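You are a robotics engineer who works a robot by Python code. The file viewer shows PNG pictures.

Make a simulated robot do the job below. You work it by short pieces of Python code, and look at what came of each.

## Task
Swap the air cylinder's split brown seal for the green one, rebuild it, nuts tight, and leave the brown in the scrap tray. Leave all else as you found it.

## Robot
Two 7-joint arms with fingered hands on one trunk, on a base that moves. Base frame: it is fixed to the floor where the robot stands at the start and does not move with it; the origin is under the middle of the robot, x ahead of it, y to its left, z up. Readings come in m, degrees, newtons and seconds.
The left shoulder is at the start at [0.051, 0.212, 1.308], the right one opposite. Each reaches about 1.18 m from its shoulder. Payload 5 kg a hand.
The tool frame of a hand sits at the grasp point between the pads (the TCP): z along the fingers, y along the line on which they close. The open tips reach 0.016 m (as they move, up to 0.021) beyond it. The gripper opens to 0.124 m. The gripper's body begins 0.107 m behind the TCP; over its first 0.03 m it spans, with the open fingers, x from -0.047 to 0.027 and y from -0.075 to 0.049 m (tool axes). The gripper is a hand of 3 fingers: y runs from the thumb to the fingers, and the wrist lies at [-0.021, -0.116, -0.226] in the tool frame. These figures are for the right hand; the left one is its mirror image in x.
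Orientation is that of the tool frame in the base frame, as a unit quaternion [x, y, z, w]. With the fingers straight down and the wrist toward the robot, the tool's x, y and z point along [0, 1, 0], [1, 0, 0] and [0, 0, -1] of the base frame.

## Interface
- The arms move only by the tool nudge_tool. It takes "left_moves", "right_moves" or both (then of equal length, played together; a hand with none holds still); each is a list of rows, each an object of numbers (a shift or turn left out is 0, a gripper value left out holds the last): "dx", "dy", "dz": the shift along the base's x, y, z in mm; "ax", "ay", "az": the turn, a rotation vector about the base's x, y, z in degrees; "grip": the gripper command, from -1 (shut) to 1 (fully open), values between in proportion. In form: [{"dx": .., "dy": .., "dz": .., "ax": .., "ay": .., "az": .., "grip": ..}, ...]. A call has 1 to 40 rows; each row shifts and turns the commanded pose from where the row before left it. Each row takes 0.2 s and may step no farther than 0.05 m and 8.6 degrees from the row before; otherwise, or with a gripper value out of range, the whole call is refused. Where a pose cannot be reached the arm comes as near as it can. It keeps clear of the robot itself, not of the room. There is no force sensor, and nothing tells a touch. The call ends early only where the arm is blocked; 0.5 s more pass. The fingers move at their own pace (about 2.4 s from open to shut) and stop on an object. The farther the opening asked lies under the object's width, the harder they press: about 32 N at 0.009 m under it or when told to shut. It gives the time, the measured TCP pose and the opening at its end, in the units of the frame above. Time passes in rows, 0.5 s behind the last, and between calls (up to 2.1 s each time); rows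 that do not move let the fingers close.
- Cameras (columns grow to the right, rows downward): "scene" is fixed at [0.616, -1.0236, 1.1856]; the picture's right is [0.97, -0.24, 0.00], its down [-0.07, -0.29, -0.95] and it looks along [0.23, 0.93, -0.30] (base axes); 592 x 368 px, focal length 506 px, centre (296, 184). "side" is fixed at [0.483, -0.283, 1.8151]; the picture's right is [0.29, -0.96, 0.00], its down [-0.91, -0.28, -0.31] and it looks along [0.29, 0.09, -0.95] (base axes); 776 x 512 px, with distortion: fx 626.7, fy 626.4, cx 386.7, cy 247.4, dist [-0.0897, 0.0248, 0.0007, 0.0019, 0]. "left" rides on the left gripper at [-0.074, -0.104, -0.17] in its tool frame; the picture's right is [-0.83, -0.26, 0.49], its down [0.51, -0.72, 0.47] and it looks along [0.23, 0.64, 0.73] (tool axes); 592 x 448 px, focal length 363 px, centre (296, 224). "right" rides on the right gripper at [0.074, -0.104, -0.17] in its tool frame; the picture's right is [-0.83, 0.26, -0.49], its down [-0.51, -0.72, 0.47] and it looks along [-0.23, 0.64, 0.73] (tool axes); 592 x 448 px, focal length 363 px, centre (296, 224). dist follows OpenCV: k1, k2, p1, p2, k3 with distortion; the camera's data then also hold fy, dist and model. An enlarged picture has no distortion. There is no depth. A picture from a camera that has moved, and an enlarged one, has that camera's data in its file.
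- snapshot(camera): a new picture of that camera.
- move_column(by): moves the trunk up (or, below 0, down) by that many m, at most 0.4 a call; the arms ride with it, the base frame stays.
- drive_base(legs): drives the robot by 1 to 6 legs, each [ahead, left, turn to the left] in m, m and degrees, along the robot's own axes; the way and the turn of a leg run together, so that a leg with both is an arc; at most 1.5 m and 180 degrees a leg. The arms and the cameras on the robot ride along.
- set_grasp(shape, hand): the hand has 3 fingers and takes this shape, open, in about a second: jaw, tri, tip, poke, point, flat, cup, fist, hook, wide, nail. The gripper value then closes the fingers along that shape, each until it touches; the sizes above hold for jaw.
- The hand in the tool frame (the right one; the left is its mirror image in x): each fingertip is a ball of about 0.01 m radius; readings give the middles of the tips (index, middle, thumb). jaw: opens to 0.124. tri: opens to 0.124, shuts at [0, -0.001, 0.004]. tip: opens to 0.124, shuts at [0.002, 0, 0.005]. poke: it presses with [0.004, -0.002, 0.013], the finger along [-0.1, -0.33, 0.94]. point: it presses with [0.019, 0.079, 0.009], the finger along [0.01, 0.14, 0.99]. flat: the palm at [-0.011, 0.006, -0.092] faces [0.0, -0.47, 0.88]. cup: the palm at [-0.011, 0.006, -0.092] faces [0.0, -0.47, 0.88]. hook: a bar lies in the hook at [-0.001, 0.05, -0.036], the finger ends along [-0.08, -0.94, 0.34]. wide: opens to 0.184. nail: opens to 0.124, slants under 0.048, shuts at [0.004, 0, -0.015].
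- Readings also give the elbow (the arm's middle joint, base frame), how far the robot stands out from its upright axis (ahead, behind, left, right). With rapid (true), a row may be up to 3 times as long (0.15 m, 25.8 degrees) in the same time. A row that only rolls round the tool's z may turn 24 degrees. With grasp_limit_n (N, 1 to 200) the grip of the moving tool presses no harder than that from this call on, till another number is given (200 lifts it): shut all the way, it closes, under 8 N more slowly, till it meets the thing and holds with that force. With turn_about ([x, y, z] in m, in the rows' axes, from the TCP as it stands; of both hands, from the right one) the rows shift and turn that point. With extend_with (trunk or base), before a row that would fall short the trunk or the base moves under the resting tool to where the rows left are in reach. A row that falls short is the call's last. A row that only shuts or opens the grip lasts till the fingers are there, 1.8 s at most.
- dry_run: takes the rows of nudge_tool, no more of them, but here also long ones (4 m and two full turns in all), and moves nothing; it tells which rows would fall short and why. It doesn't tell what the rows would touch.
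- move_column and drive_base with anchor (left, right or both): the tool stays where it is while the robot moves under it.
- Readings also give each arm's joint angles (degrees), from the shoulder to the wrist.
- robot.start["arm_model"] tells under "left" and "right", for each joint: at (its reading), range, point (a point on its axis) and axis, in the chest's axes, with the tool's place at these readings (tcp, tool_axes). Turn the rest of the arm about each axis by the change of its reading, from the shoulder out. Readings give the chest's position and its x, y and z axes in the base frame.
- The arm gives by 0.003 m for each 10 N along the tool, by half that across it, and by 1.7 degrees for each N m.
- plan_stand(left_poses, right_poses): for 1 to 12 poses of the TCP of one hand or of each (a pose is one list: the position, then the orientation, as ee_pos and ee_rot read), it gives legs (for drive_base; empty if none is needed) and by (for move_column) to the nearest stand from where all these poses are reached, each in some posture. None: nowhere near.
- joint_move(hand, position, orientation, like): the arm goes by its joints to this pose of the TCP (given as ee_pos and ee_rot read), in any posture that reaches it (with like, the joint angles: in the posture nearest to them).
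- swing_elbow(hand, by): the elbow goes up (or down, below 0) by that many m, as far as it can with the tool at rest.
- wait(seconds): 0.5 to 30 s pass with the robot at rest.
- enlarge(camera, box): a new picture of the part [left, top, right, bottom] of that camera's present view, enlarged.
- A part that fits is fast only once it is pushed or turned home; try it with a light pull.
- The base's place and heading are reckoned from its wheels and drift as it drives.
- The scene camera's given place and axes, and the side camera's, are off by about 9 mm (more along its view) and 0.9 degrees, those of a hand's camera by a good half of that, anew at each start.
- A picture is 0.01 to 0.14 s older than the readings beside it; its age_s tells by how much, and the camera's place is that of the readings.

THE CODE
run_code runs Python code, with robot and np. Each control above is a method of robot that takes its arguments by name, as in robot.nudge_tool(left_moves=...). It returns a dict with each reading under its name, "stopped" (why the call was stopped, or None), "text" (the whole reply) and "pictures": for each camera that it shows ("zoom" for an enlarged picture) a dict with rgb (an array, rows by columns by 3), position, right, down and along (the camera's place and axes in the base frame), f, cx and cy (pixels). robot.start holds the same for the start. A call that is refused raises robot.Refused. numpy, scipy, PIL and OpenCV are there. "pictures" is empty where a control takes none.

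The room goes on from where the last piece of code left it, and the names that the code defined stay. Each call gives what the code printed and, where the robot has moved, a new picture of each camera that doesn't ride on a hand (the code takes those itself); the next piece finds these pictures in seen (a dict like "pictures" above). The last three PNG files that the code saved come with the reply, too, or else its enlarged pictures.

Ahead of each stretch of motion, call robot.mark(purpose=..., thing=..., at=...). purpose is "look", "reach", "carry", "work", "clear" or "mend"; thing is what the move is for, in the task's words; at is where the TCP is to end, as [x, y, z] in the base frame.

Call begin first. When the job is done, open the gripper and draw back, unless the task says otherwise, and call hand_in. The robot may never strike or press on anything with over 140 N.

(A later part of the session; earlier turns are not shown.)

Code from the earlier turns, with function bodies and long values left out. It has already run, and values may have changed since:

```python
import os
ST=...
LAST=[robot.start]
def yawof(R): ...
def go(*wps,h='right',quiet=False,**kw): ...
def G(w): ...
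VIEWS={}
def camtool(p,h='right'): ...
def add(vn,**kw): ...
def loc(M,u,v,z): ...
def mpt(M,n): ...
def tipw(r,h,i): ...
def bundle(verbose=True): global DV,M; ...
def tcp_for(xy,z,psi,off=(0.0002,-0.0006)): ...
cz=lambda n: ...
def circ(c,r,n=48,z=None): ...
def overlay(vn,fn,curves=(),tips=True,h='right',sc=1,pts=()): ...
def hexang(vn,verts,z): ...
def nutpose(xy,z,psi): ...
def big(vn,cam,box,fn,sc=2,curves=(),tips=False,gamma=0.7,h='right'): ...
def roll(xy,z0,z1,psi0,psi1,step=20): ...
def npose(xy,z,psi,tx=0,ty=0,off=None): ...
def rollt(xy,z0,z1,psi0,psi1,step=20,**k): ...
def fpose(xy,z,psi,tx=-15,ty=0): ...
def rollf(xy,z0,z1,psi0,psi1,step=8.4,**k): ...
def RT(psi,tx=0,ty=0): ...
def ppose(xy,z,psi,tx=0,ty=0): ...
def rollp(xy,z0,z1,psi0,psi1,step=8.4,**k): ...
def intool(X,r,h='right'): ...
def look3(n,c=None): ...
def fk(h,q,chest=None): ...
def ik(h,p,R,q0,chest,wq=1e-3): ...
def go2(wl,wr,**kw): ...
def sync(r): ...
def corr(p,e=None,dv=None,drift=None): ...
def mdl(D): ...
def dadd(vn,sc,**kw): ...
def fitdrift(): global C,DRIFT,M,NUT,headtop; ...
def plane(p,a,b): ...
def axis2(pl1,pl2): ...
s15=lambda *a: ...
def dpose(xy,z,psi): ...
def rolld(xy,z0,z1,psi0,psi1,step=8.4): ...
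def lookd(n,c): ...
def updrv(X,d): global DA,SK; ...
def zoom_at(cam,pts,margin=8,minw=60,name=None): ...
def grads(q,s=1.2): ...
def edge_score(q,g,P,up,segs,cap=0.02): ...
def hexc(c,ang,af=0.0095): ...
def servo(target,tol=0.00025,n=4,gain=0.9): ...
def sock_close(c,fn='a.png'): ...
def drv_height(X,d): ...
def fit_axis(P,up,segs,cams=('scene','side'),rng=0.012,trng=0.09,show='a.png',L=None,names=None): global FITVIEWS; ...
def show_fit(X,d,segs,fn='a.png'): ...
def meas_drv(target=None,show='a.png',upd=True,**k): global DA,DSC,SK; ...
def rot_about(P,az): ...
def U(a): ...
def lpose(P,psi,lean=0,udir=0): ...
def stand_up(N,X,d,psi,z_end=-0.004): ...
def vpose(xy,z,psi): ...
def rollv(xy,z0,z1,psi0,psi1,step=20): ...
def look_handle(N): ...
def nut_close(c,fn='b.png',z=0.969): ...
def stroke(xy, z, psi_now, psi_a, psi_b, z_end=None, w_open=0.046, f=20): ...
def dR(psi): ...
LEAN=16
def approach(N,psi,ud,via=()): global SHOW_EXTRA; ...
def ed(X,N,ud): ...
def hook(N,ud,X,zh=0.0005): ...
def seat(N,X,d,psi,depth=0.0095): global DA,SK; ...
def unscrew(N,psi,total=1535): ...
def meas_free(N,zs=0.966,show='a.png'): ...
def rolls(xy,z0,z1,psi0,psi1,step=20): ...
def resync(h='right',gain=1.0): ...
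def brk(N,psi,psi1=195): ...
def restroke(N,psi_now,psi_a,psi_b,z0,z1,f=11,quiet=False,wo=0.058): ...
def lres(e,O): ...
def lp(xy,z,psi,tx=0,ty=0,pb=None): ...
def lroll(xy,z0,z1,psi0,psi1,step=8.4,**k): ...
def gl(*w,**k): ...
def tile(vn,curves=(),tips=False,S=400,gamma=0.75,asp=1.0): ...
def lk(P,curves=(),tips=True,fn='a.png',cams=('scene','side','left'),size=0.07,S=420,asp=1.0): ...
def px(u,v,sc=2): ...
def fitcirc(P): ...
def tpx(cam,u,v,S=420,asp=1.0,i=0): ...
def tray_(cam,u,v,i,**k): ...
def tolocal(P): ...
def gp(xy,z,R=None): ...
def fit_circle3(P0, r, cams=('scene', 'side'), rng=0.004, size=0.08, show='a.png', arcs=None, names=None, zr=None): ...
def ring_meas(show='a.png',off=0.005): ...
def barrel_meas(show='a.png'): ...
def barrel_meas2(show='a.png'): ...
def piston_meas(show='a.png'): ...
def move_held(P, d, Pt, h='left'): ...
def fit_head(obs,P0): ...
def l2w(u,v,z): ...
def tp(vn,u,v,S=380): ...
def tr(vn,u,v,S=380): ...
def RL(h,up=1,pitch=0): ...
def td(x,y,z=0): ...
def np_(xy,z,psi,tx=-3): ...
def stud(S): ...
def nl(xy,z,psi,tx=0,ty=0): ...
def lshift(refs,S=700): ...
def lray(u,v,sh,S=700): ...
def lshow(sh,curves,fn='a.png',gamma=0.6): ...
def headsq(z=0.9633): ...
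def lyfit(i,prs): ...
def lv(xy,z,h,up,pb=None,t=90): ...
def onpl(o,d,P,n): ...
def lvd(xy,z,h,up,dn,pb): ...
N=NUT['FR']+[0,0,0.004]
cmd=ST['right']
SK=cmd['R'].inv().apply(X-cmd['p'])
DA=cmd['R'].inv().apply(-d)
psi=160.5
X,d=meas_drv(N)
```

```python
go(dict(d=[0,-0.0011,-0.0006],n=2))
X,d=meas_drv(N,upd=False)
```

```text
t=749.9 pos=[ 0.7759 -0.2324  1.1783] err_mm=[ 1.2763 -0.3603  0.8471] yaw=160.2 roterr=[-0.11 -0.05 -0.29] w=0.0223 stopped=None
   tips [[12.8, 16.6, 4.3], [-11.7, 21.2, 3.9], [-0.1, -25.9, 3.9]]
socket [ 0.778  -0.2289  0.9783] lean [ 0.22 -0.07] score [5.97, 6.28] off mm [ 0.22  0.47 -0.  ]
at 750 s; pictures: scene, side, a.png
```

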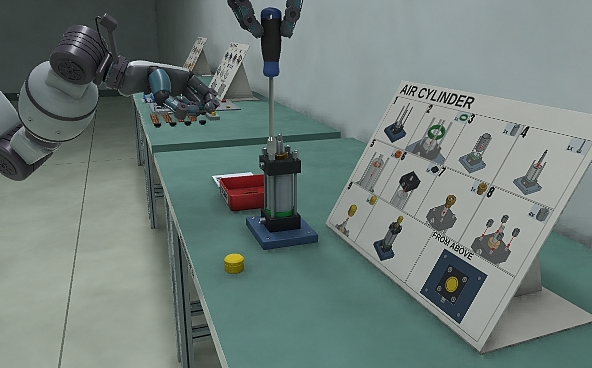

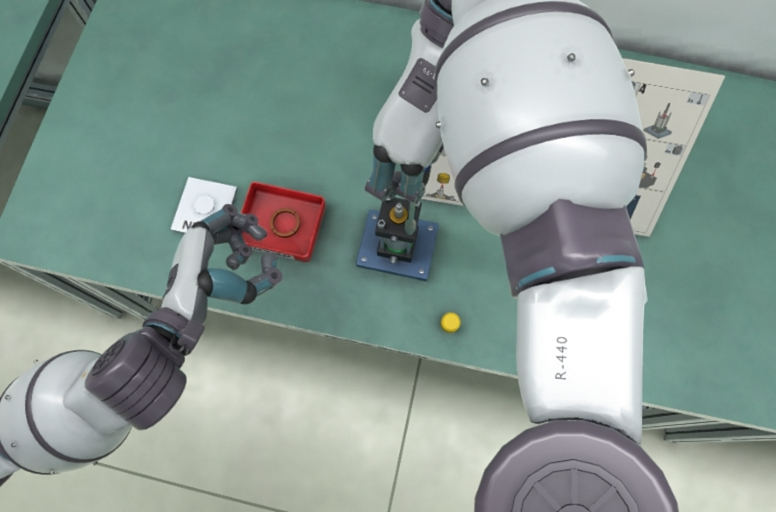

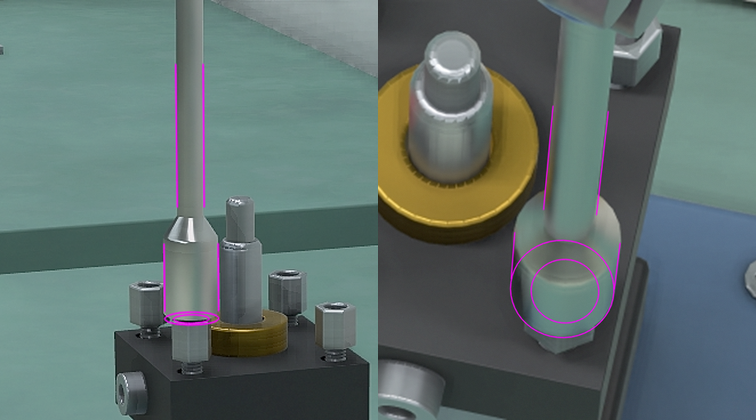

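```python
robot.mark(purpose='work',thing='nut',at=[float(N[0]),float(N[1]),1.166])
go(dict(d=[-0.0001,-0.0003,-0.0008]),dict(d=[0,0,-0.0035],n=3))
X,d=meas_drv(N,upd=False,show='b.png'); nut_close(N,'a.png',z=0.975)
```

```text
t=750.9 pos=[ 0.7736 -0.2317  1.1765] err_mm=[-0.9237  0.6397  3.3471] yaw=160.4 roterr=[-0.08 -0.3  -0.13] w=0.0226 stopped=None
   tips [[12.8, 16.6, 4.3], [-11.7, 21.2, 3.9], [0.0, -26.7, 4.6]]
socket [ 0.7769 -0.2286  0.9782] lean [ 0.54 -0.24] score [5.61, 6.33] off mm [-0.94  0.81 -0.09]
at 751 s; pictures: scene, side, b.png, a.png
```

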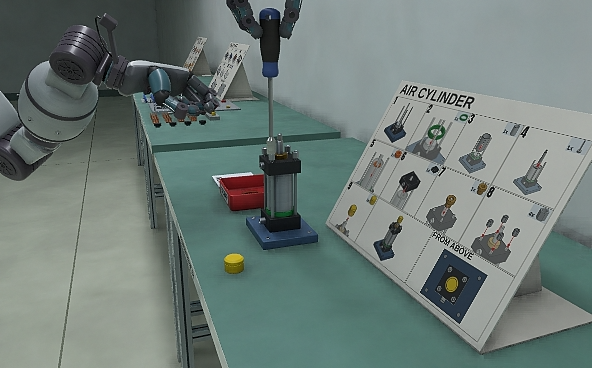

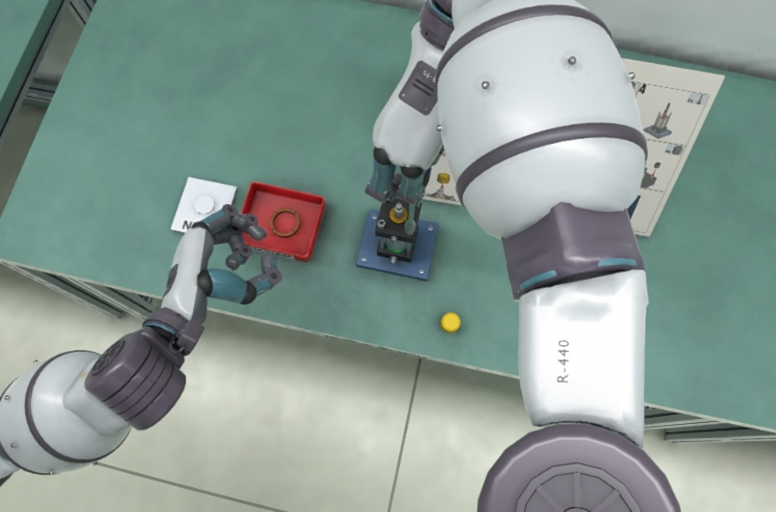

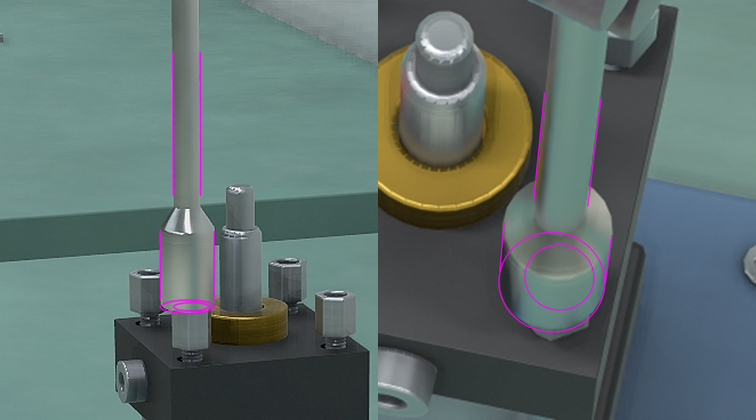

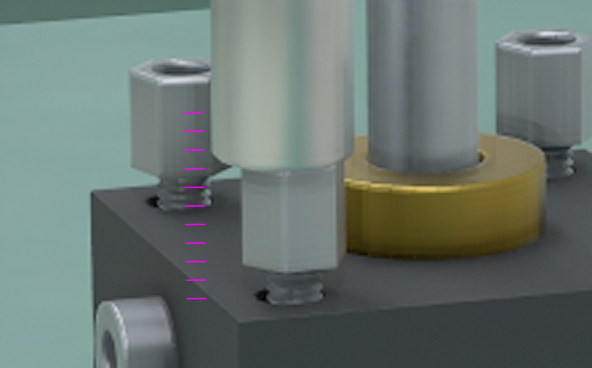

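```python
go(dict(d=[0.0003,-0.0002,0.003]),dict(d=[0.0007,-0.0005,0.0]))
X,d=meas_drv(N,upd=False,show='a.png')
```

```text
t=751.5 pos=[ 0.7752 -0.2334  1.1779] err_mm=[-0.3237 -0.3603  1.7471] yaw=160.3 roterr=[ 0.04 -0.07 -0.2 ] w=0.0226 stopped=None
   tips [[12.8, 16.6, 4.3], [-11.7, 21.2, 3.9], [0.0, -26.7, 4.6]]
socket [ 0.777  -0.2286  0.9784] lean [ 0.85 -0.42] score [5.62, 6.38] off mm [-0.84  0.84  0.12]
at 752 s; pictures: scene, side, a.png
```

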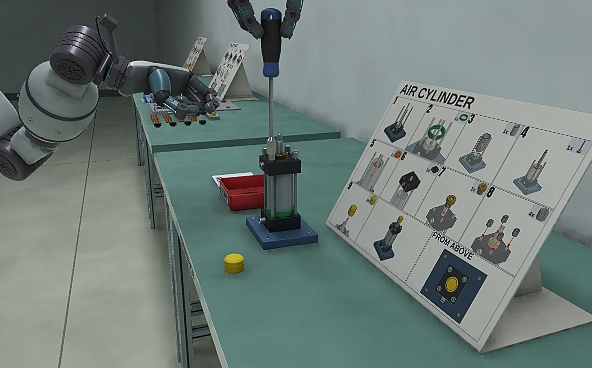

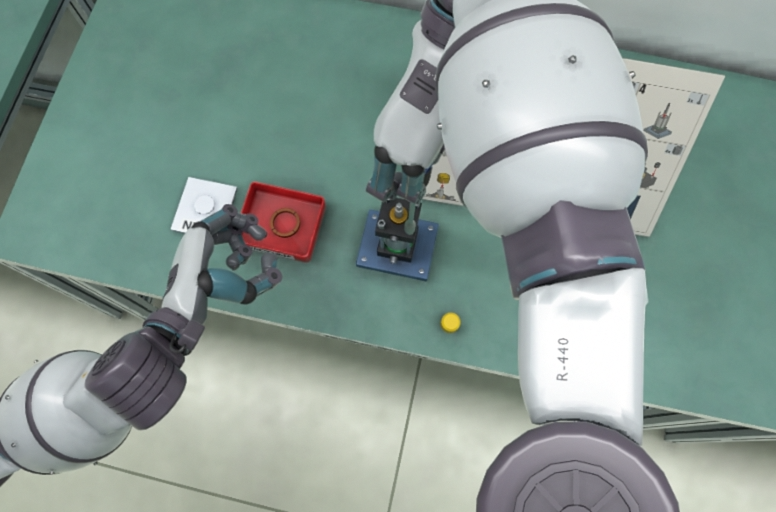

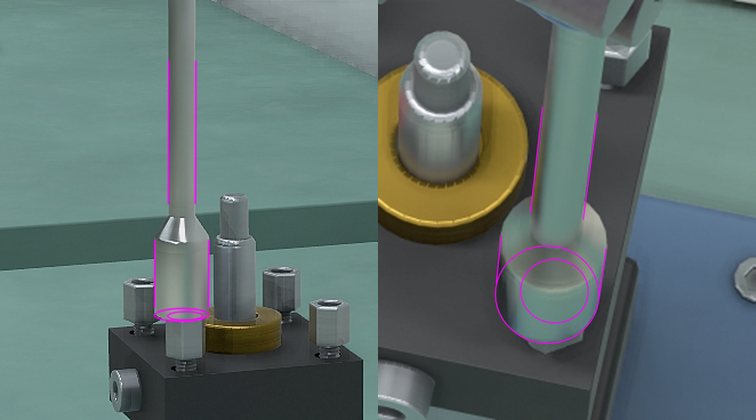

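```python
go(dict(d=[0,0,0.001]))
X,d=meas_drv(N,upd=False,show='a.png')
```

```text
t=751.8 pos=[ 0.775  -0.2335  1.1781] err_mm=[-0.5237 -0.4603  0.9471] yaw=160.3 roterr=[ 0.04 -0.07 -0.2 ] w=0.0226 stopped=None
   tips [[12.8, 16.6, 4.3], [-11.7, 21.2, 3.9], [0.0, -26.7, 4.6]]
socket [ 0.777  -0.2286  0.9784] lean [ 0.85 -0.42] score [5.62, 6.32] off mm [-0.8   0.86  0.12]
at 752 s; pictures: scene, side, a.png
```

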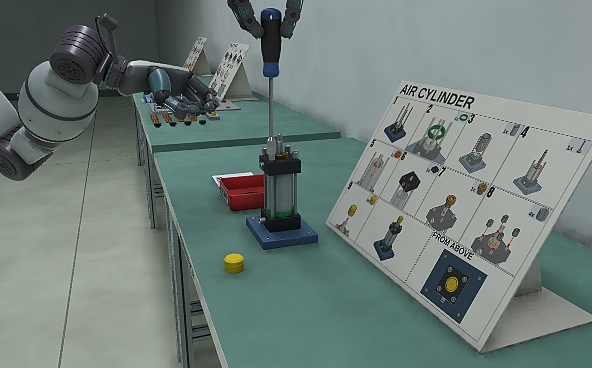

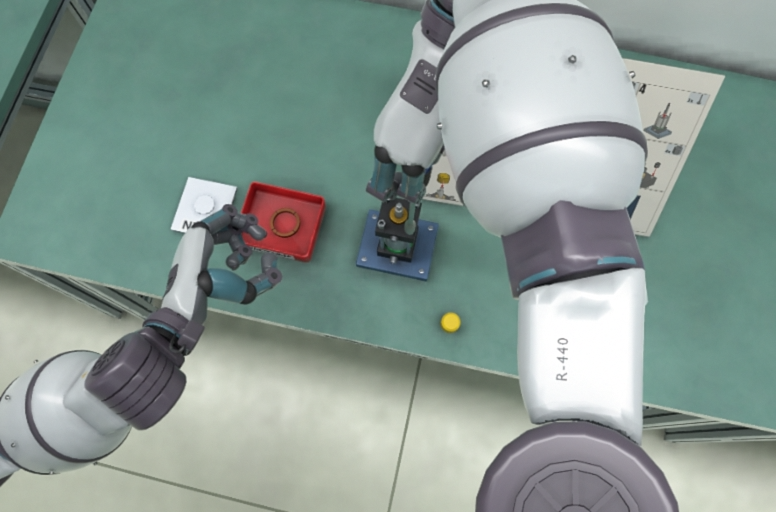

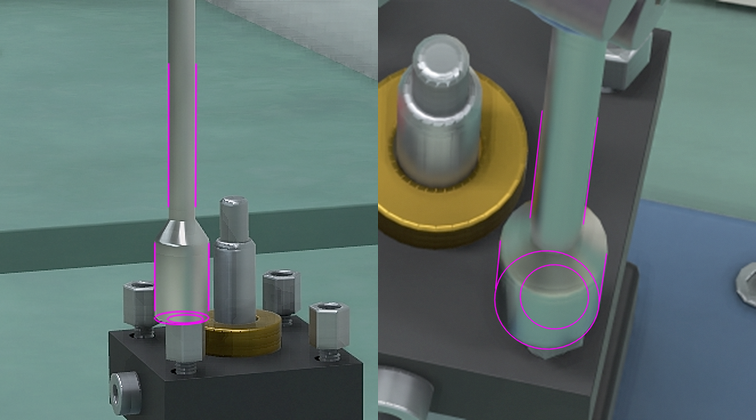

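```python
go(dict(d=[0.0009,-0.0008,0.0003],n=2))
X,d=meas_drv(N,upd=False,show='a.png')
```

```text
t=752.4 pos=[ 0.7762 -0.2349  1.1788] err_mm=[-0.2237 -1.0603  1.3471] yaw=160.2 roterr=[-0.05 -0.14 -0.29] w=0.0227 stopped=None
   tips [[12.8, 16.6, 4.3], [-12.0, 20.7, 4.8], [0.0, -26.7, 4.6]]
socket [ 0.7781 -0.2327  0.9795] lean [0.69 0.49] score [6.1, 6.26] off mm [ 0.25 -3.28  1.21]
at 752 s; pictures: scene, side, a.png
```

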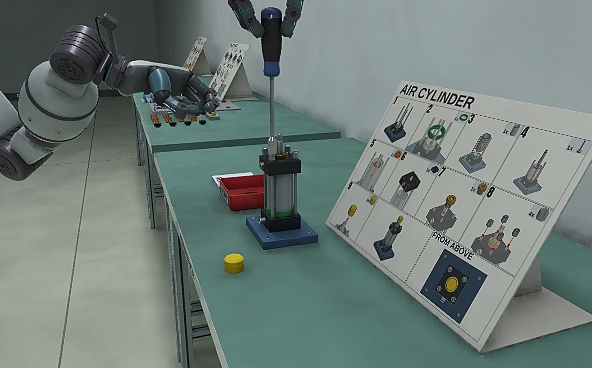

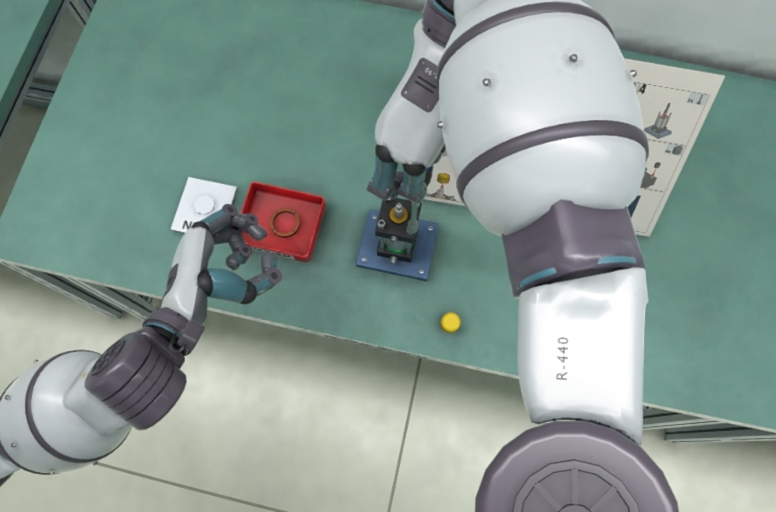

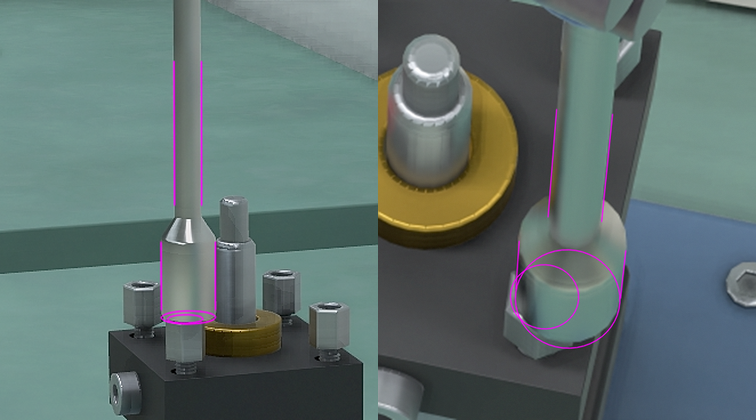

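```python
cmd=ST['right']; SK=cmd['R'].inv().apply(X-cmd['p']); DA=cmd['R'].inv().apply(-d)
ud=281
go(dict(**lpose(N+U(ud)*0.004+[0,0,0.005],psi,LEAN*0.5,ud),w=8.4),dict(**lpose(N+U(ud)*0.004+[0,0,0.004],psi,LEAN,ud),w=8.4),dict(n=1))
X,d=meas_drv(N); print(np.round(ed(X,N,ud),2))
```

```text
t=753.5 pos=[ 0.7853 -0.2912  1.1728] err_mm=[ 0.3343 -1.5484  0.831 ] yaw=161.3 roterr=[-0.23 -0.07 -0.  ] w=0.0226 stopped=None
   tips [[12.8, 16.6, 4.3], [-12.0, 20.7, 4.8], [0.0, -26.7, 4.6]]
socket [ 0.7794 -0.2357  0.9829] lean [  2.9  -14.59] score [4.64, 4.87] off mm [ 1.59 -6.25  4.65]
[6.44 0.37 4.65]
at 754 s; pictures: scene, side, a.png
```

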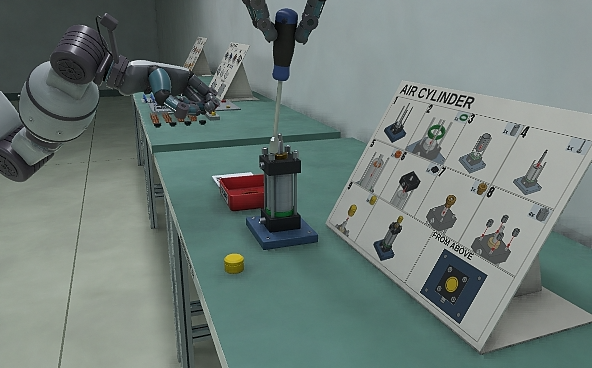

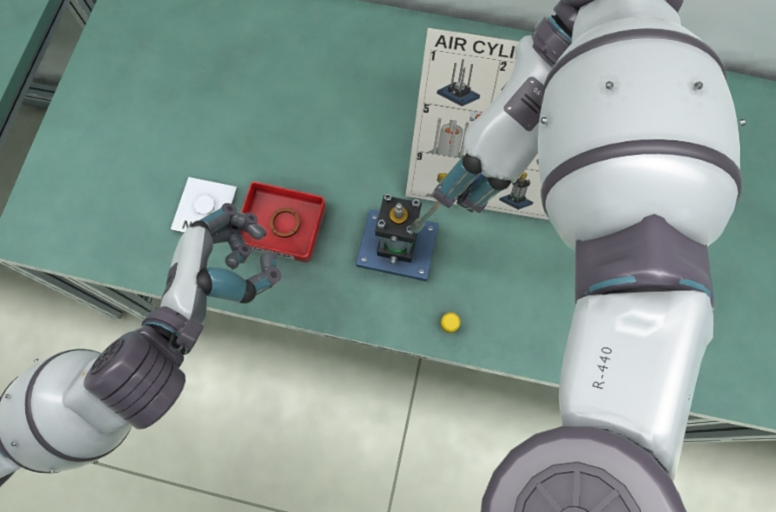

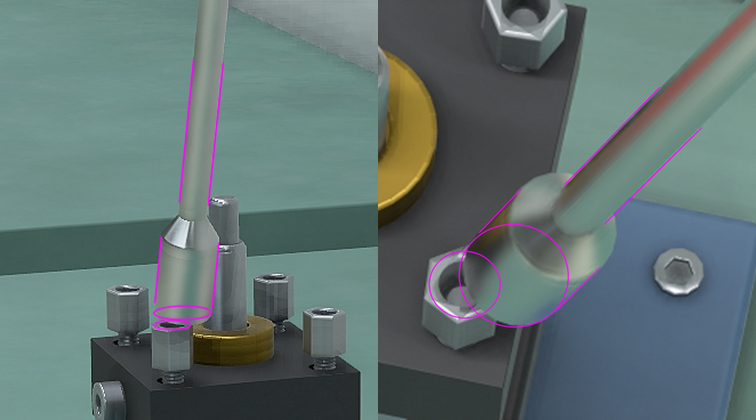

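```python
X,d=hook(N,ud,X)
```

```text
socket [ 0.7779 -0.2372  0.9777] lean [  3.04 -14.05] score [4.99, 5.05] off mm [ 0.07 -7.74 -0.6 ]
  e,delta,z [ 7.61 -1.4  -0.6 ]
socket [ 0.7779 -0.2292  0.9767] lean [  2.91 -13.16] score [5.56, 5.15] off mm [ 0.03  0.19 -1.54]
  e,delta,z [-0.18  0.07 -1.54]
at 756 s; pictures: scene, side, a.png
```

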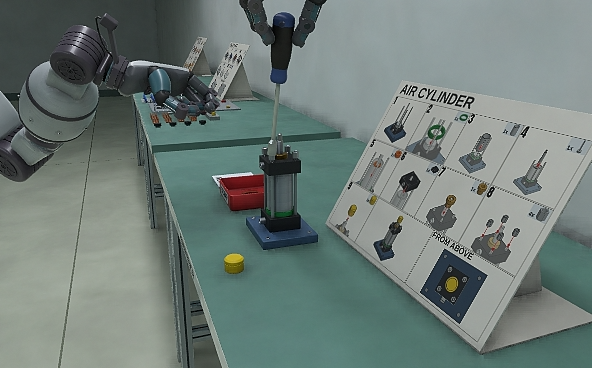

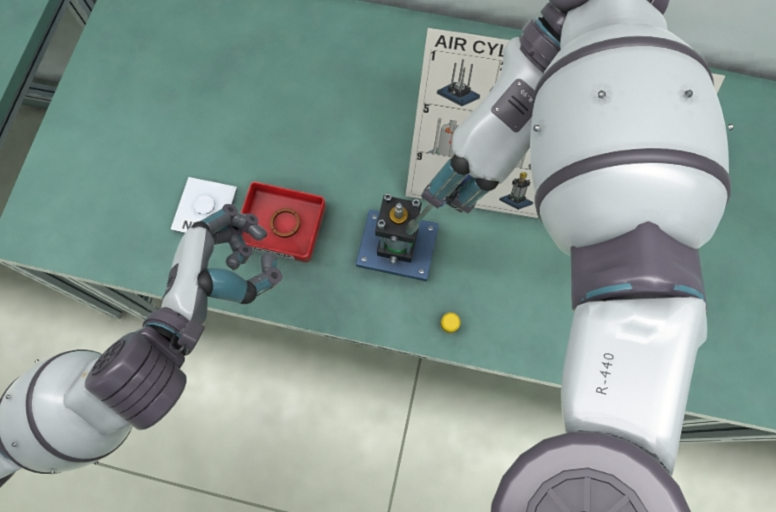

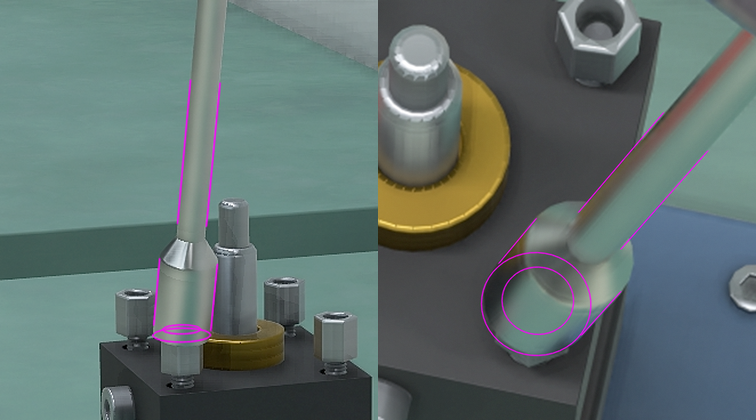

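```python
X,d,psi=seat(N,X,d,psi,depth=0.0085); print(psi)
nut_close(N,'b.png',z=0.972)
```

```text
socket [ 0.7781 -0.229   0.9731] lean [-0.37 -0.08] score [6.0, 6.37] off mm [ 0.24  0.43 -5.2 ]
socket [ 0.778  -0.229   0.9694] lean [-0.27 -0.17] score [6.19, 6.3] off mm [ 0.19  0.45 -8.9 ]
160.5
at 758 s; pictures: scene, side, a.png, b.png
```

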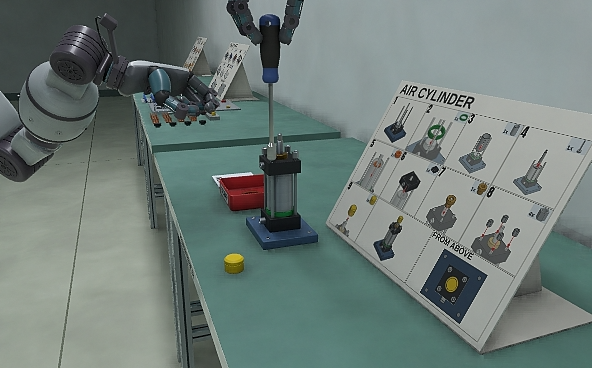

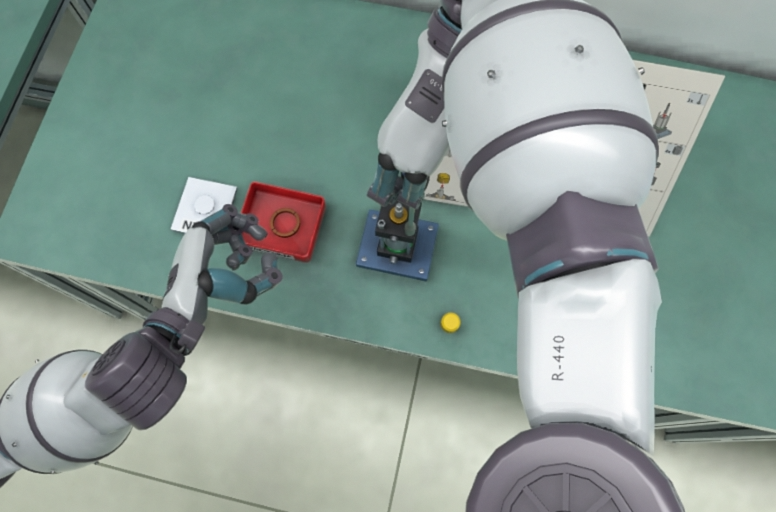

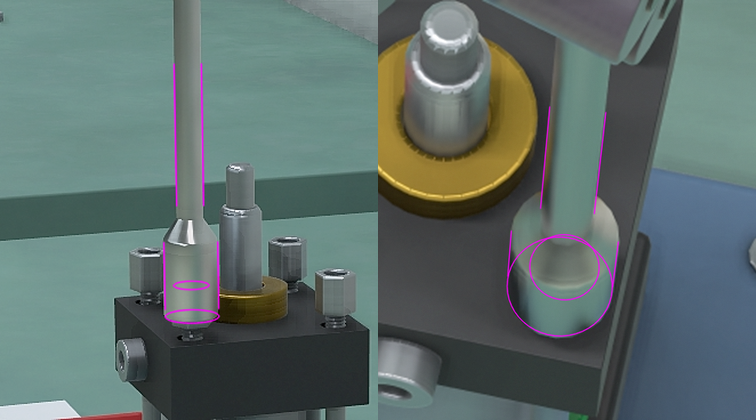

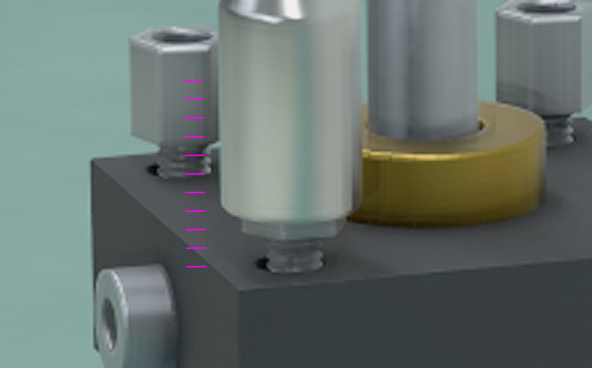

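```python
def first(N,psi,psi1=-140):
    xy=N[:2]+[-0.0005,0.0005]; z=ST['right']['p'][2]
    return go(vpose(xy,z,psi-3),*rollv(xy,z,z-0.0002,psi-3,psi-45,14),*rollv(xy,z-0.0002,z-0.001,psi-45,psi1,22),grasp_limit_n=11)
first(N,psi); psi=-140
nut_close(N,'b.png',z=0.972); look_handle(N)
```

```text
t=762.8 pos=[ 0.7803 -0.2277  1.1658] err_mm=[ 1.6302  0.4773 -1.9564] yaw=-140.2 roterr=[ 0.2   0.16 -0.21] w=0.0223 stopped=None
   tips [[11.8, 17.7, 4.5], [-12.8, 20.9, 4.4], [-0.6, -25.3, 4.7]]
at 763 s; pictures: scene, side, b.png, a.png
```

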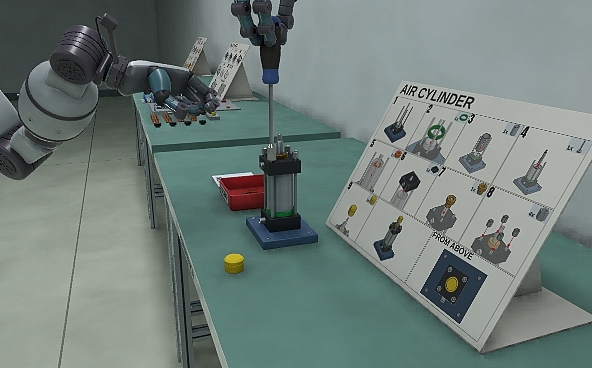

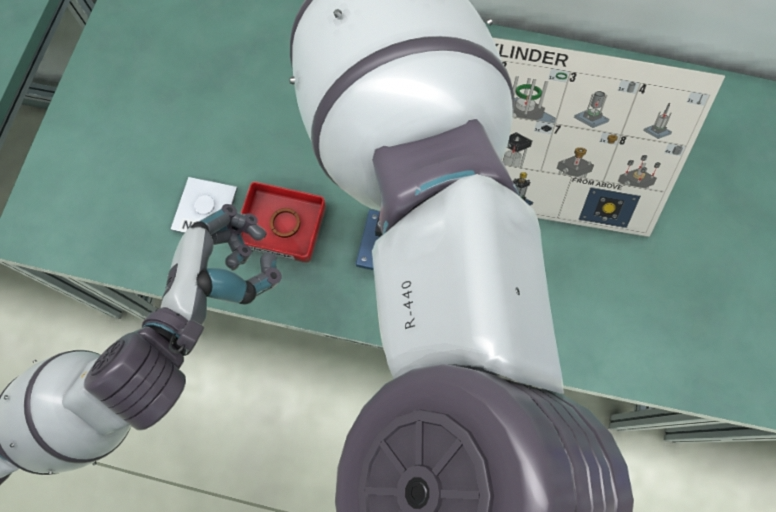

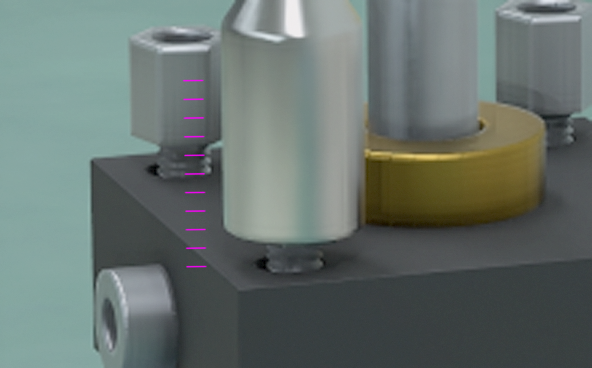

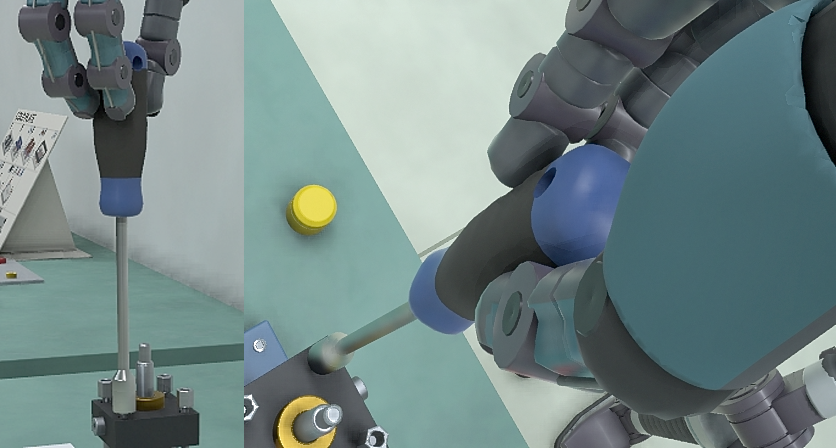

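```python
def foot(N,fn='a.png',gamma=0.55):
    vn=zoom_at('scene',[[N[0],N[1],0.968]],minw=24,name='ft'); VIEWS['ft']['rgb']=(255*(VIEWS['ft']['rgb']/255.)**gamma).astype('uint8')
    b=U(np.degrees(np.arctan2(N[1]+1.0236,N[0]-0.616))); rt=np.array([b[1],-b[0],0])
    overlay('ft',fn,[np.array([np.r_[N[:2],0.9632+0.001*k]-b*0.0048+rt*s for s in(-0.0105,-0.009 if k%2 else -0.008)]) for k in range(0,9)],tips=False,sc=2)
foot(N)
```

```text
at 763 s; pictures: a.png
```

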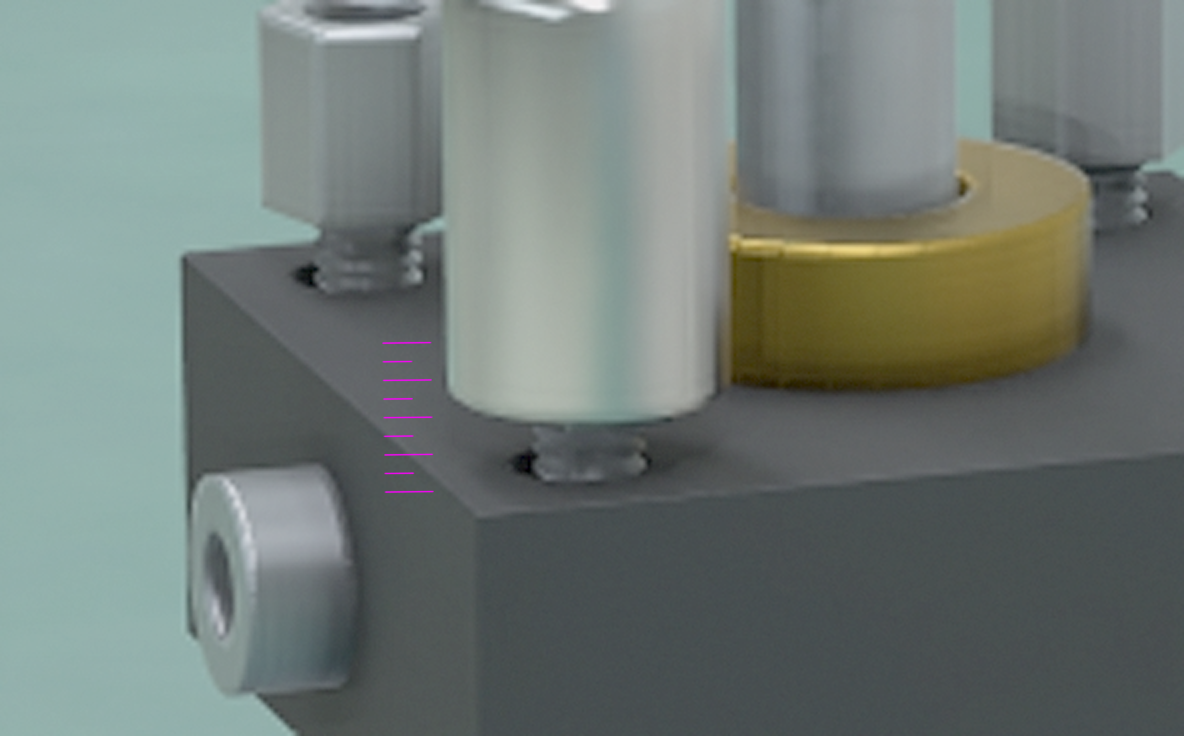

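```python
go(dict(d=[0,0,0.002],n=2)); foot(N)
```

```text
t=763.8 pos=[ 0.7789 -0.2287  1.168 ] err_mm=[ 0.2302 -0.5227 -1.7564] yaw=-140.3 roterr=[ 0.15  0.06 -0.31] w=0.0223 stopped=None
   tips [[11.8, 17.7, 4.5], [-12.8, 20.9, 4.4], [-0.6, -25.3, 4.7]]
at 764 s; pictures: scene, side, a.png
```

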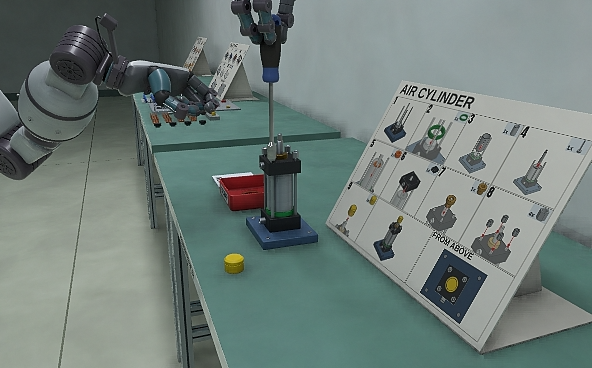

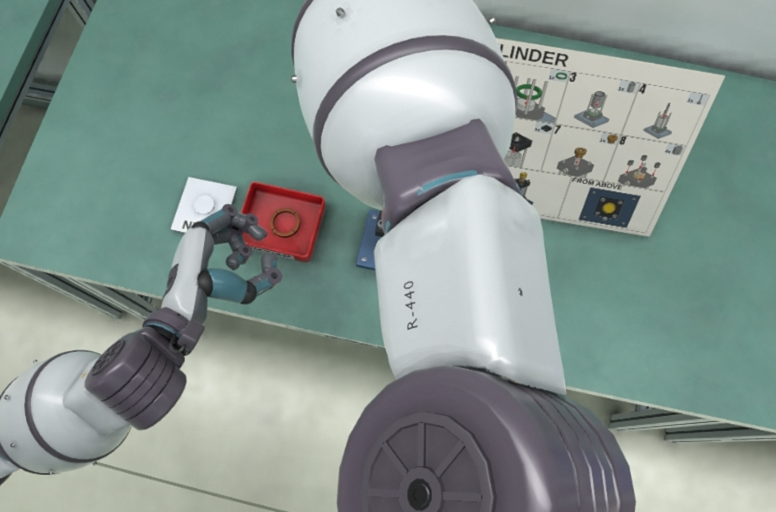

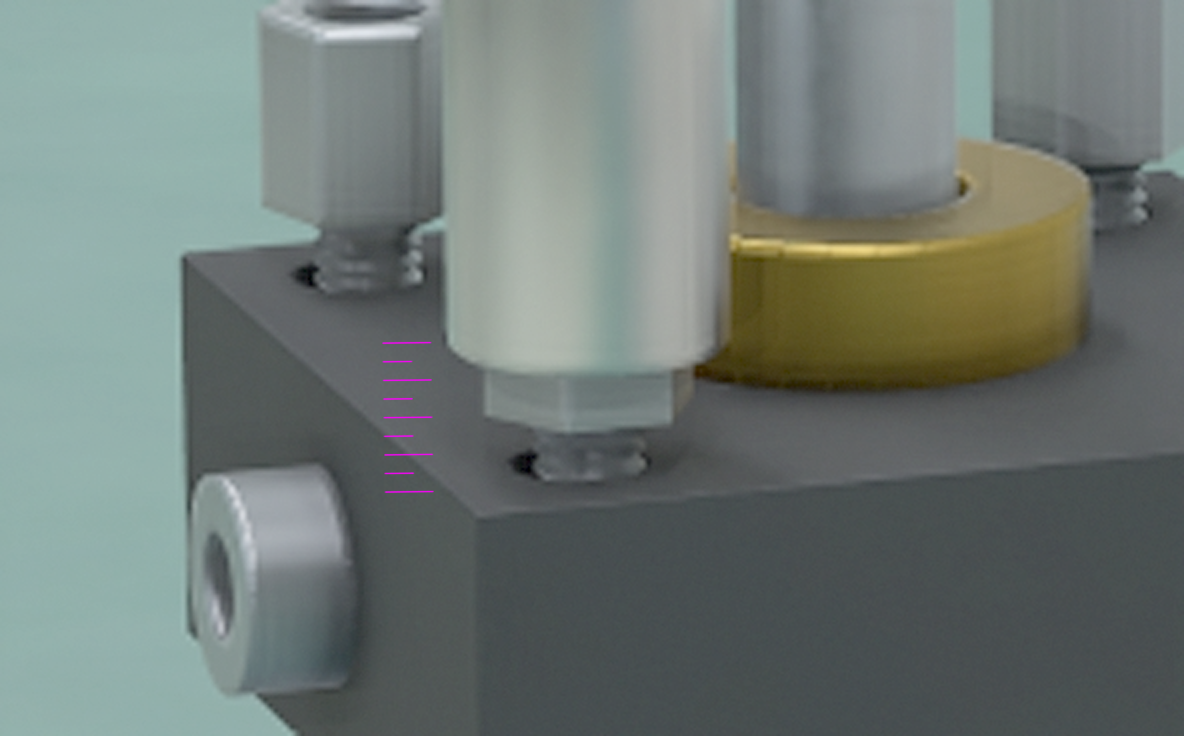

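```python
go(dict(d=[0,0,-0.0045]),quiet=True)
hh_=0.00317
restroke(N,-140,130,-140,1.1615+hh_,1.1615+hh_-0.00075); hh_-=0.00075
foot(N,'b.png'); look_handle(N)
```

```text
t=773.9 pos=[ 0.7805 -0.2277  1.1635] err_mm=[ 1.8302  0.4773 -0.42  ] yaw=-140.1 roterr=[ 0.06 -0.41 -0.05] w=0.0243 stopped=None
   tips [[12.1, 22.3, 3.9], [-11.7, 20.3, 4.9], [0.0, -21.9, 2.6]]
at 774 s; pictures: scene, side, b.png, a.png
```

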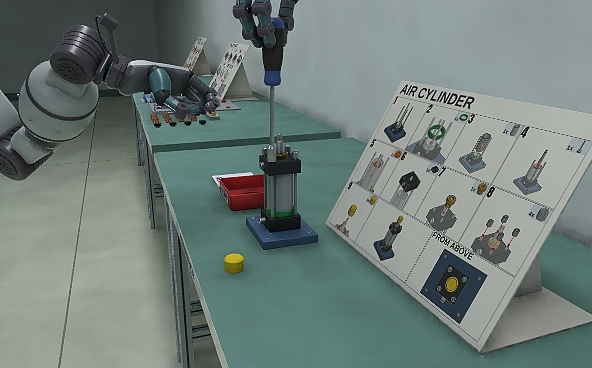

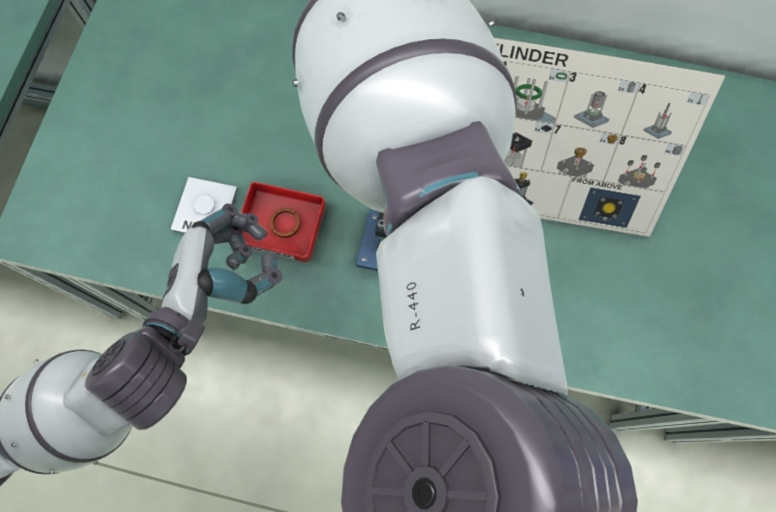

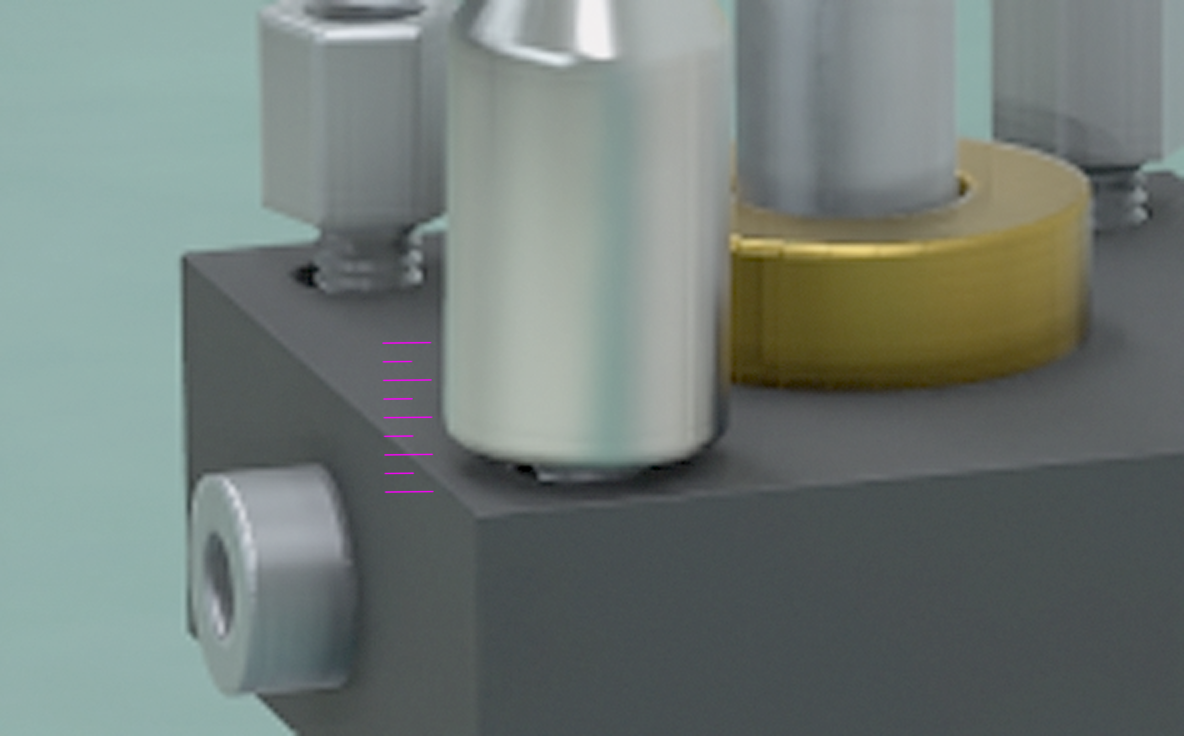

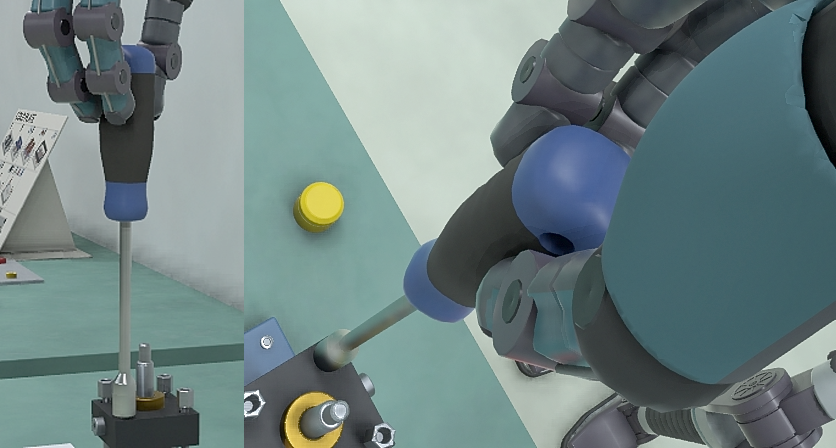

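```python
restroke(N,-140,130,-140,1.1615+hh_,1.1615+hh_-0.00075); hh_-=0.00075
foot(N,'b.png'); look_handle(N)
```

```text
t=783.8 pos=[ 0.7782 -0.2273  1.162 ] err_mm=[-0.4698  0.8773 -1.17  ] yaw=-140.2 roterr=[-0.1  -0.21 -0.16] w=0.0213 stopped=None
   tips [[11.9, 17.7, 4.5], [-14.0, 20.0, 5.3], [0.2, -26.5, 3.8]]
at 784 s; pictures: scene, side, b.png, a.png
```

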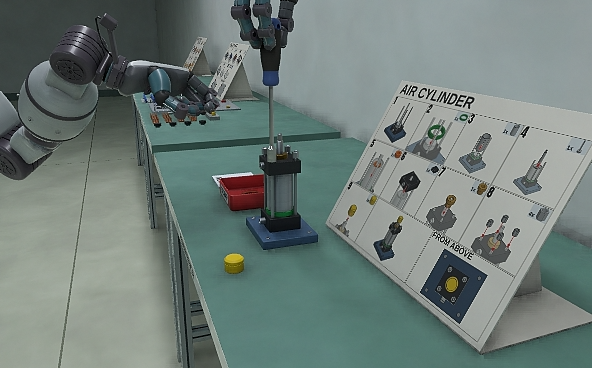

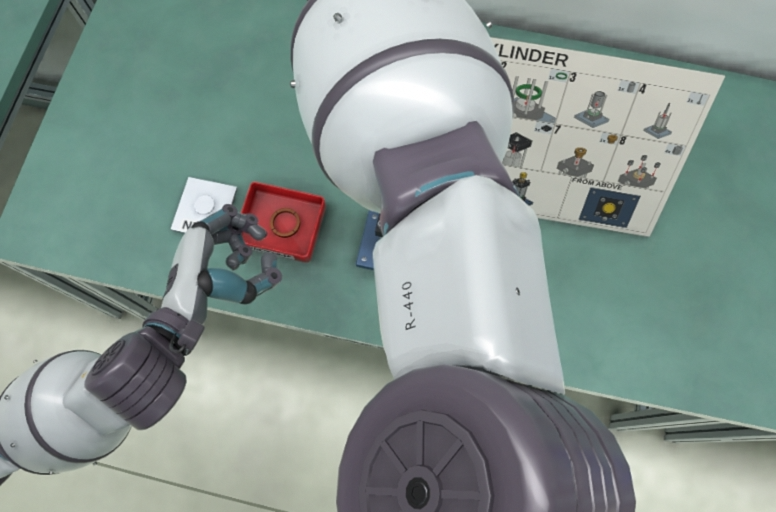

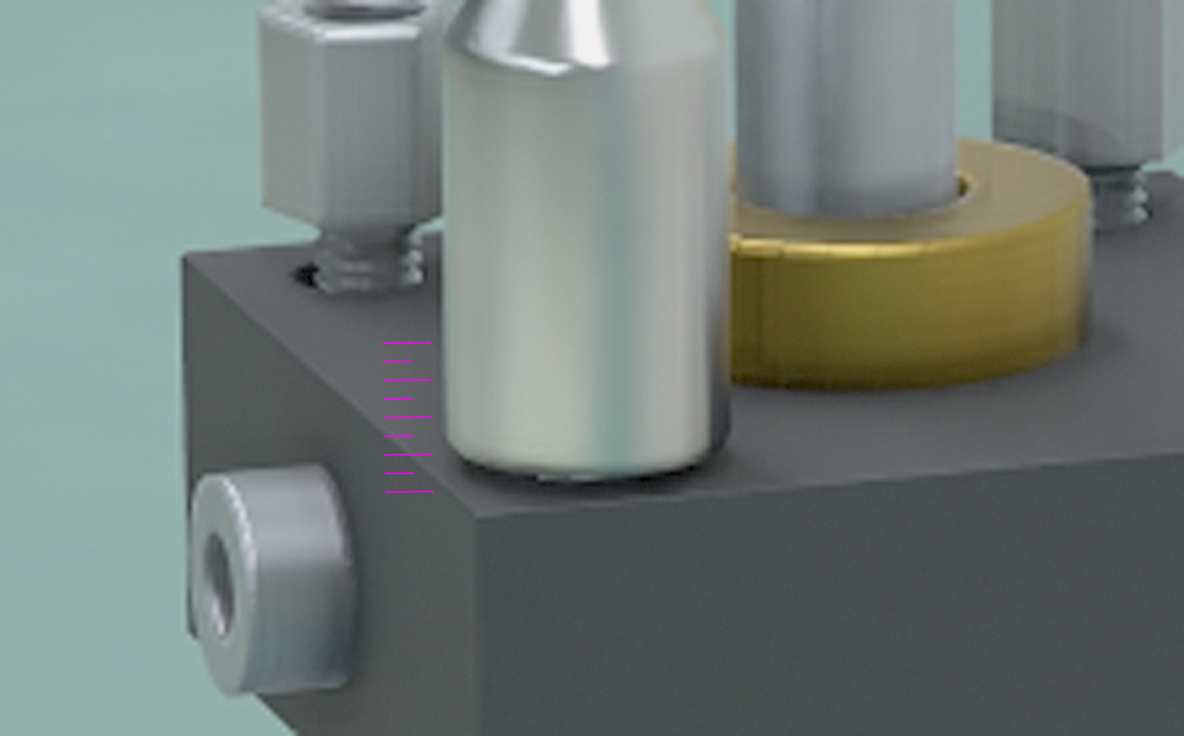

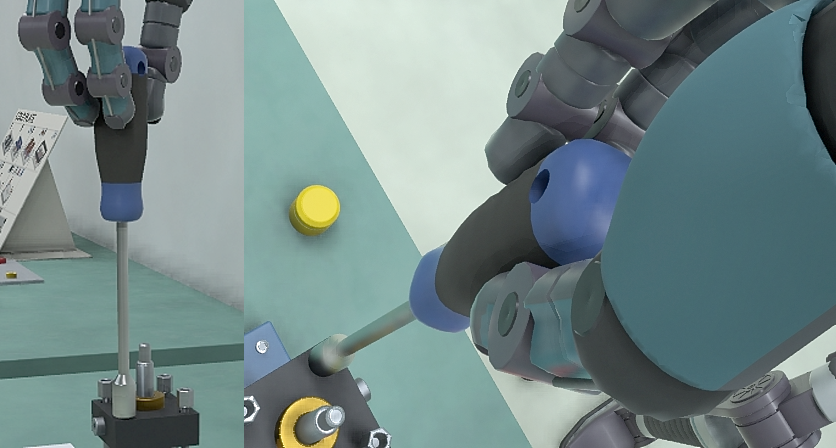

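```python
restroke(N,-140,130,-140,1.1615+hh_,1.1615+hh_-0.00075); hh_-=0.00075
look_handle(N); os.replace('a.png','c.png')
assert 0.018<LAST[0]['right_grip_width']<0.03
restroke(N,-140,130,-140,1.1615+hh_,1.1615+hh_-0.00075); hh_-=0.00075
foot(N,'b.png'); look_handle(N)
```

```text
t=793.3 pos=[ 0.7785 -0.2278  1.1634] err_mm=[-0.1698  0.3773  0.98  ] yaw=-140.1 roterr=[-0.04 -0.36 -0.05] w=0.0217 stopped=None
   tips [[13.4, 18.4, 5.3], [-12.8, 19.8, 3.7], [-0.6, -23.7, 3.3]]
t=802.5 pos=[ 0.7787 -0.2286  1.161 ] err_mm=[ 0.0302 -0.4227 -0.67  ] yaw=-140.2 roterr=[ 0.31 -0.15 -0.16] w=0.0215 stopped=None
   tips [[12.6, 21.6, 4.9], [-12.2, 15.3, 4.2], [-1.2, -25.7, 4.2]]
at 802 s; pictures: scene, side, c.png, b.png, a.png
```

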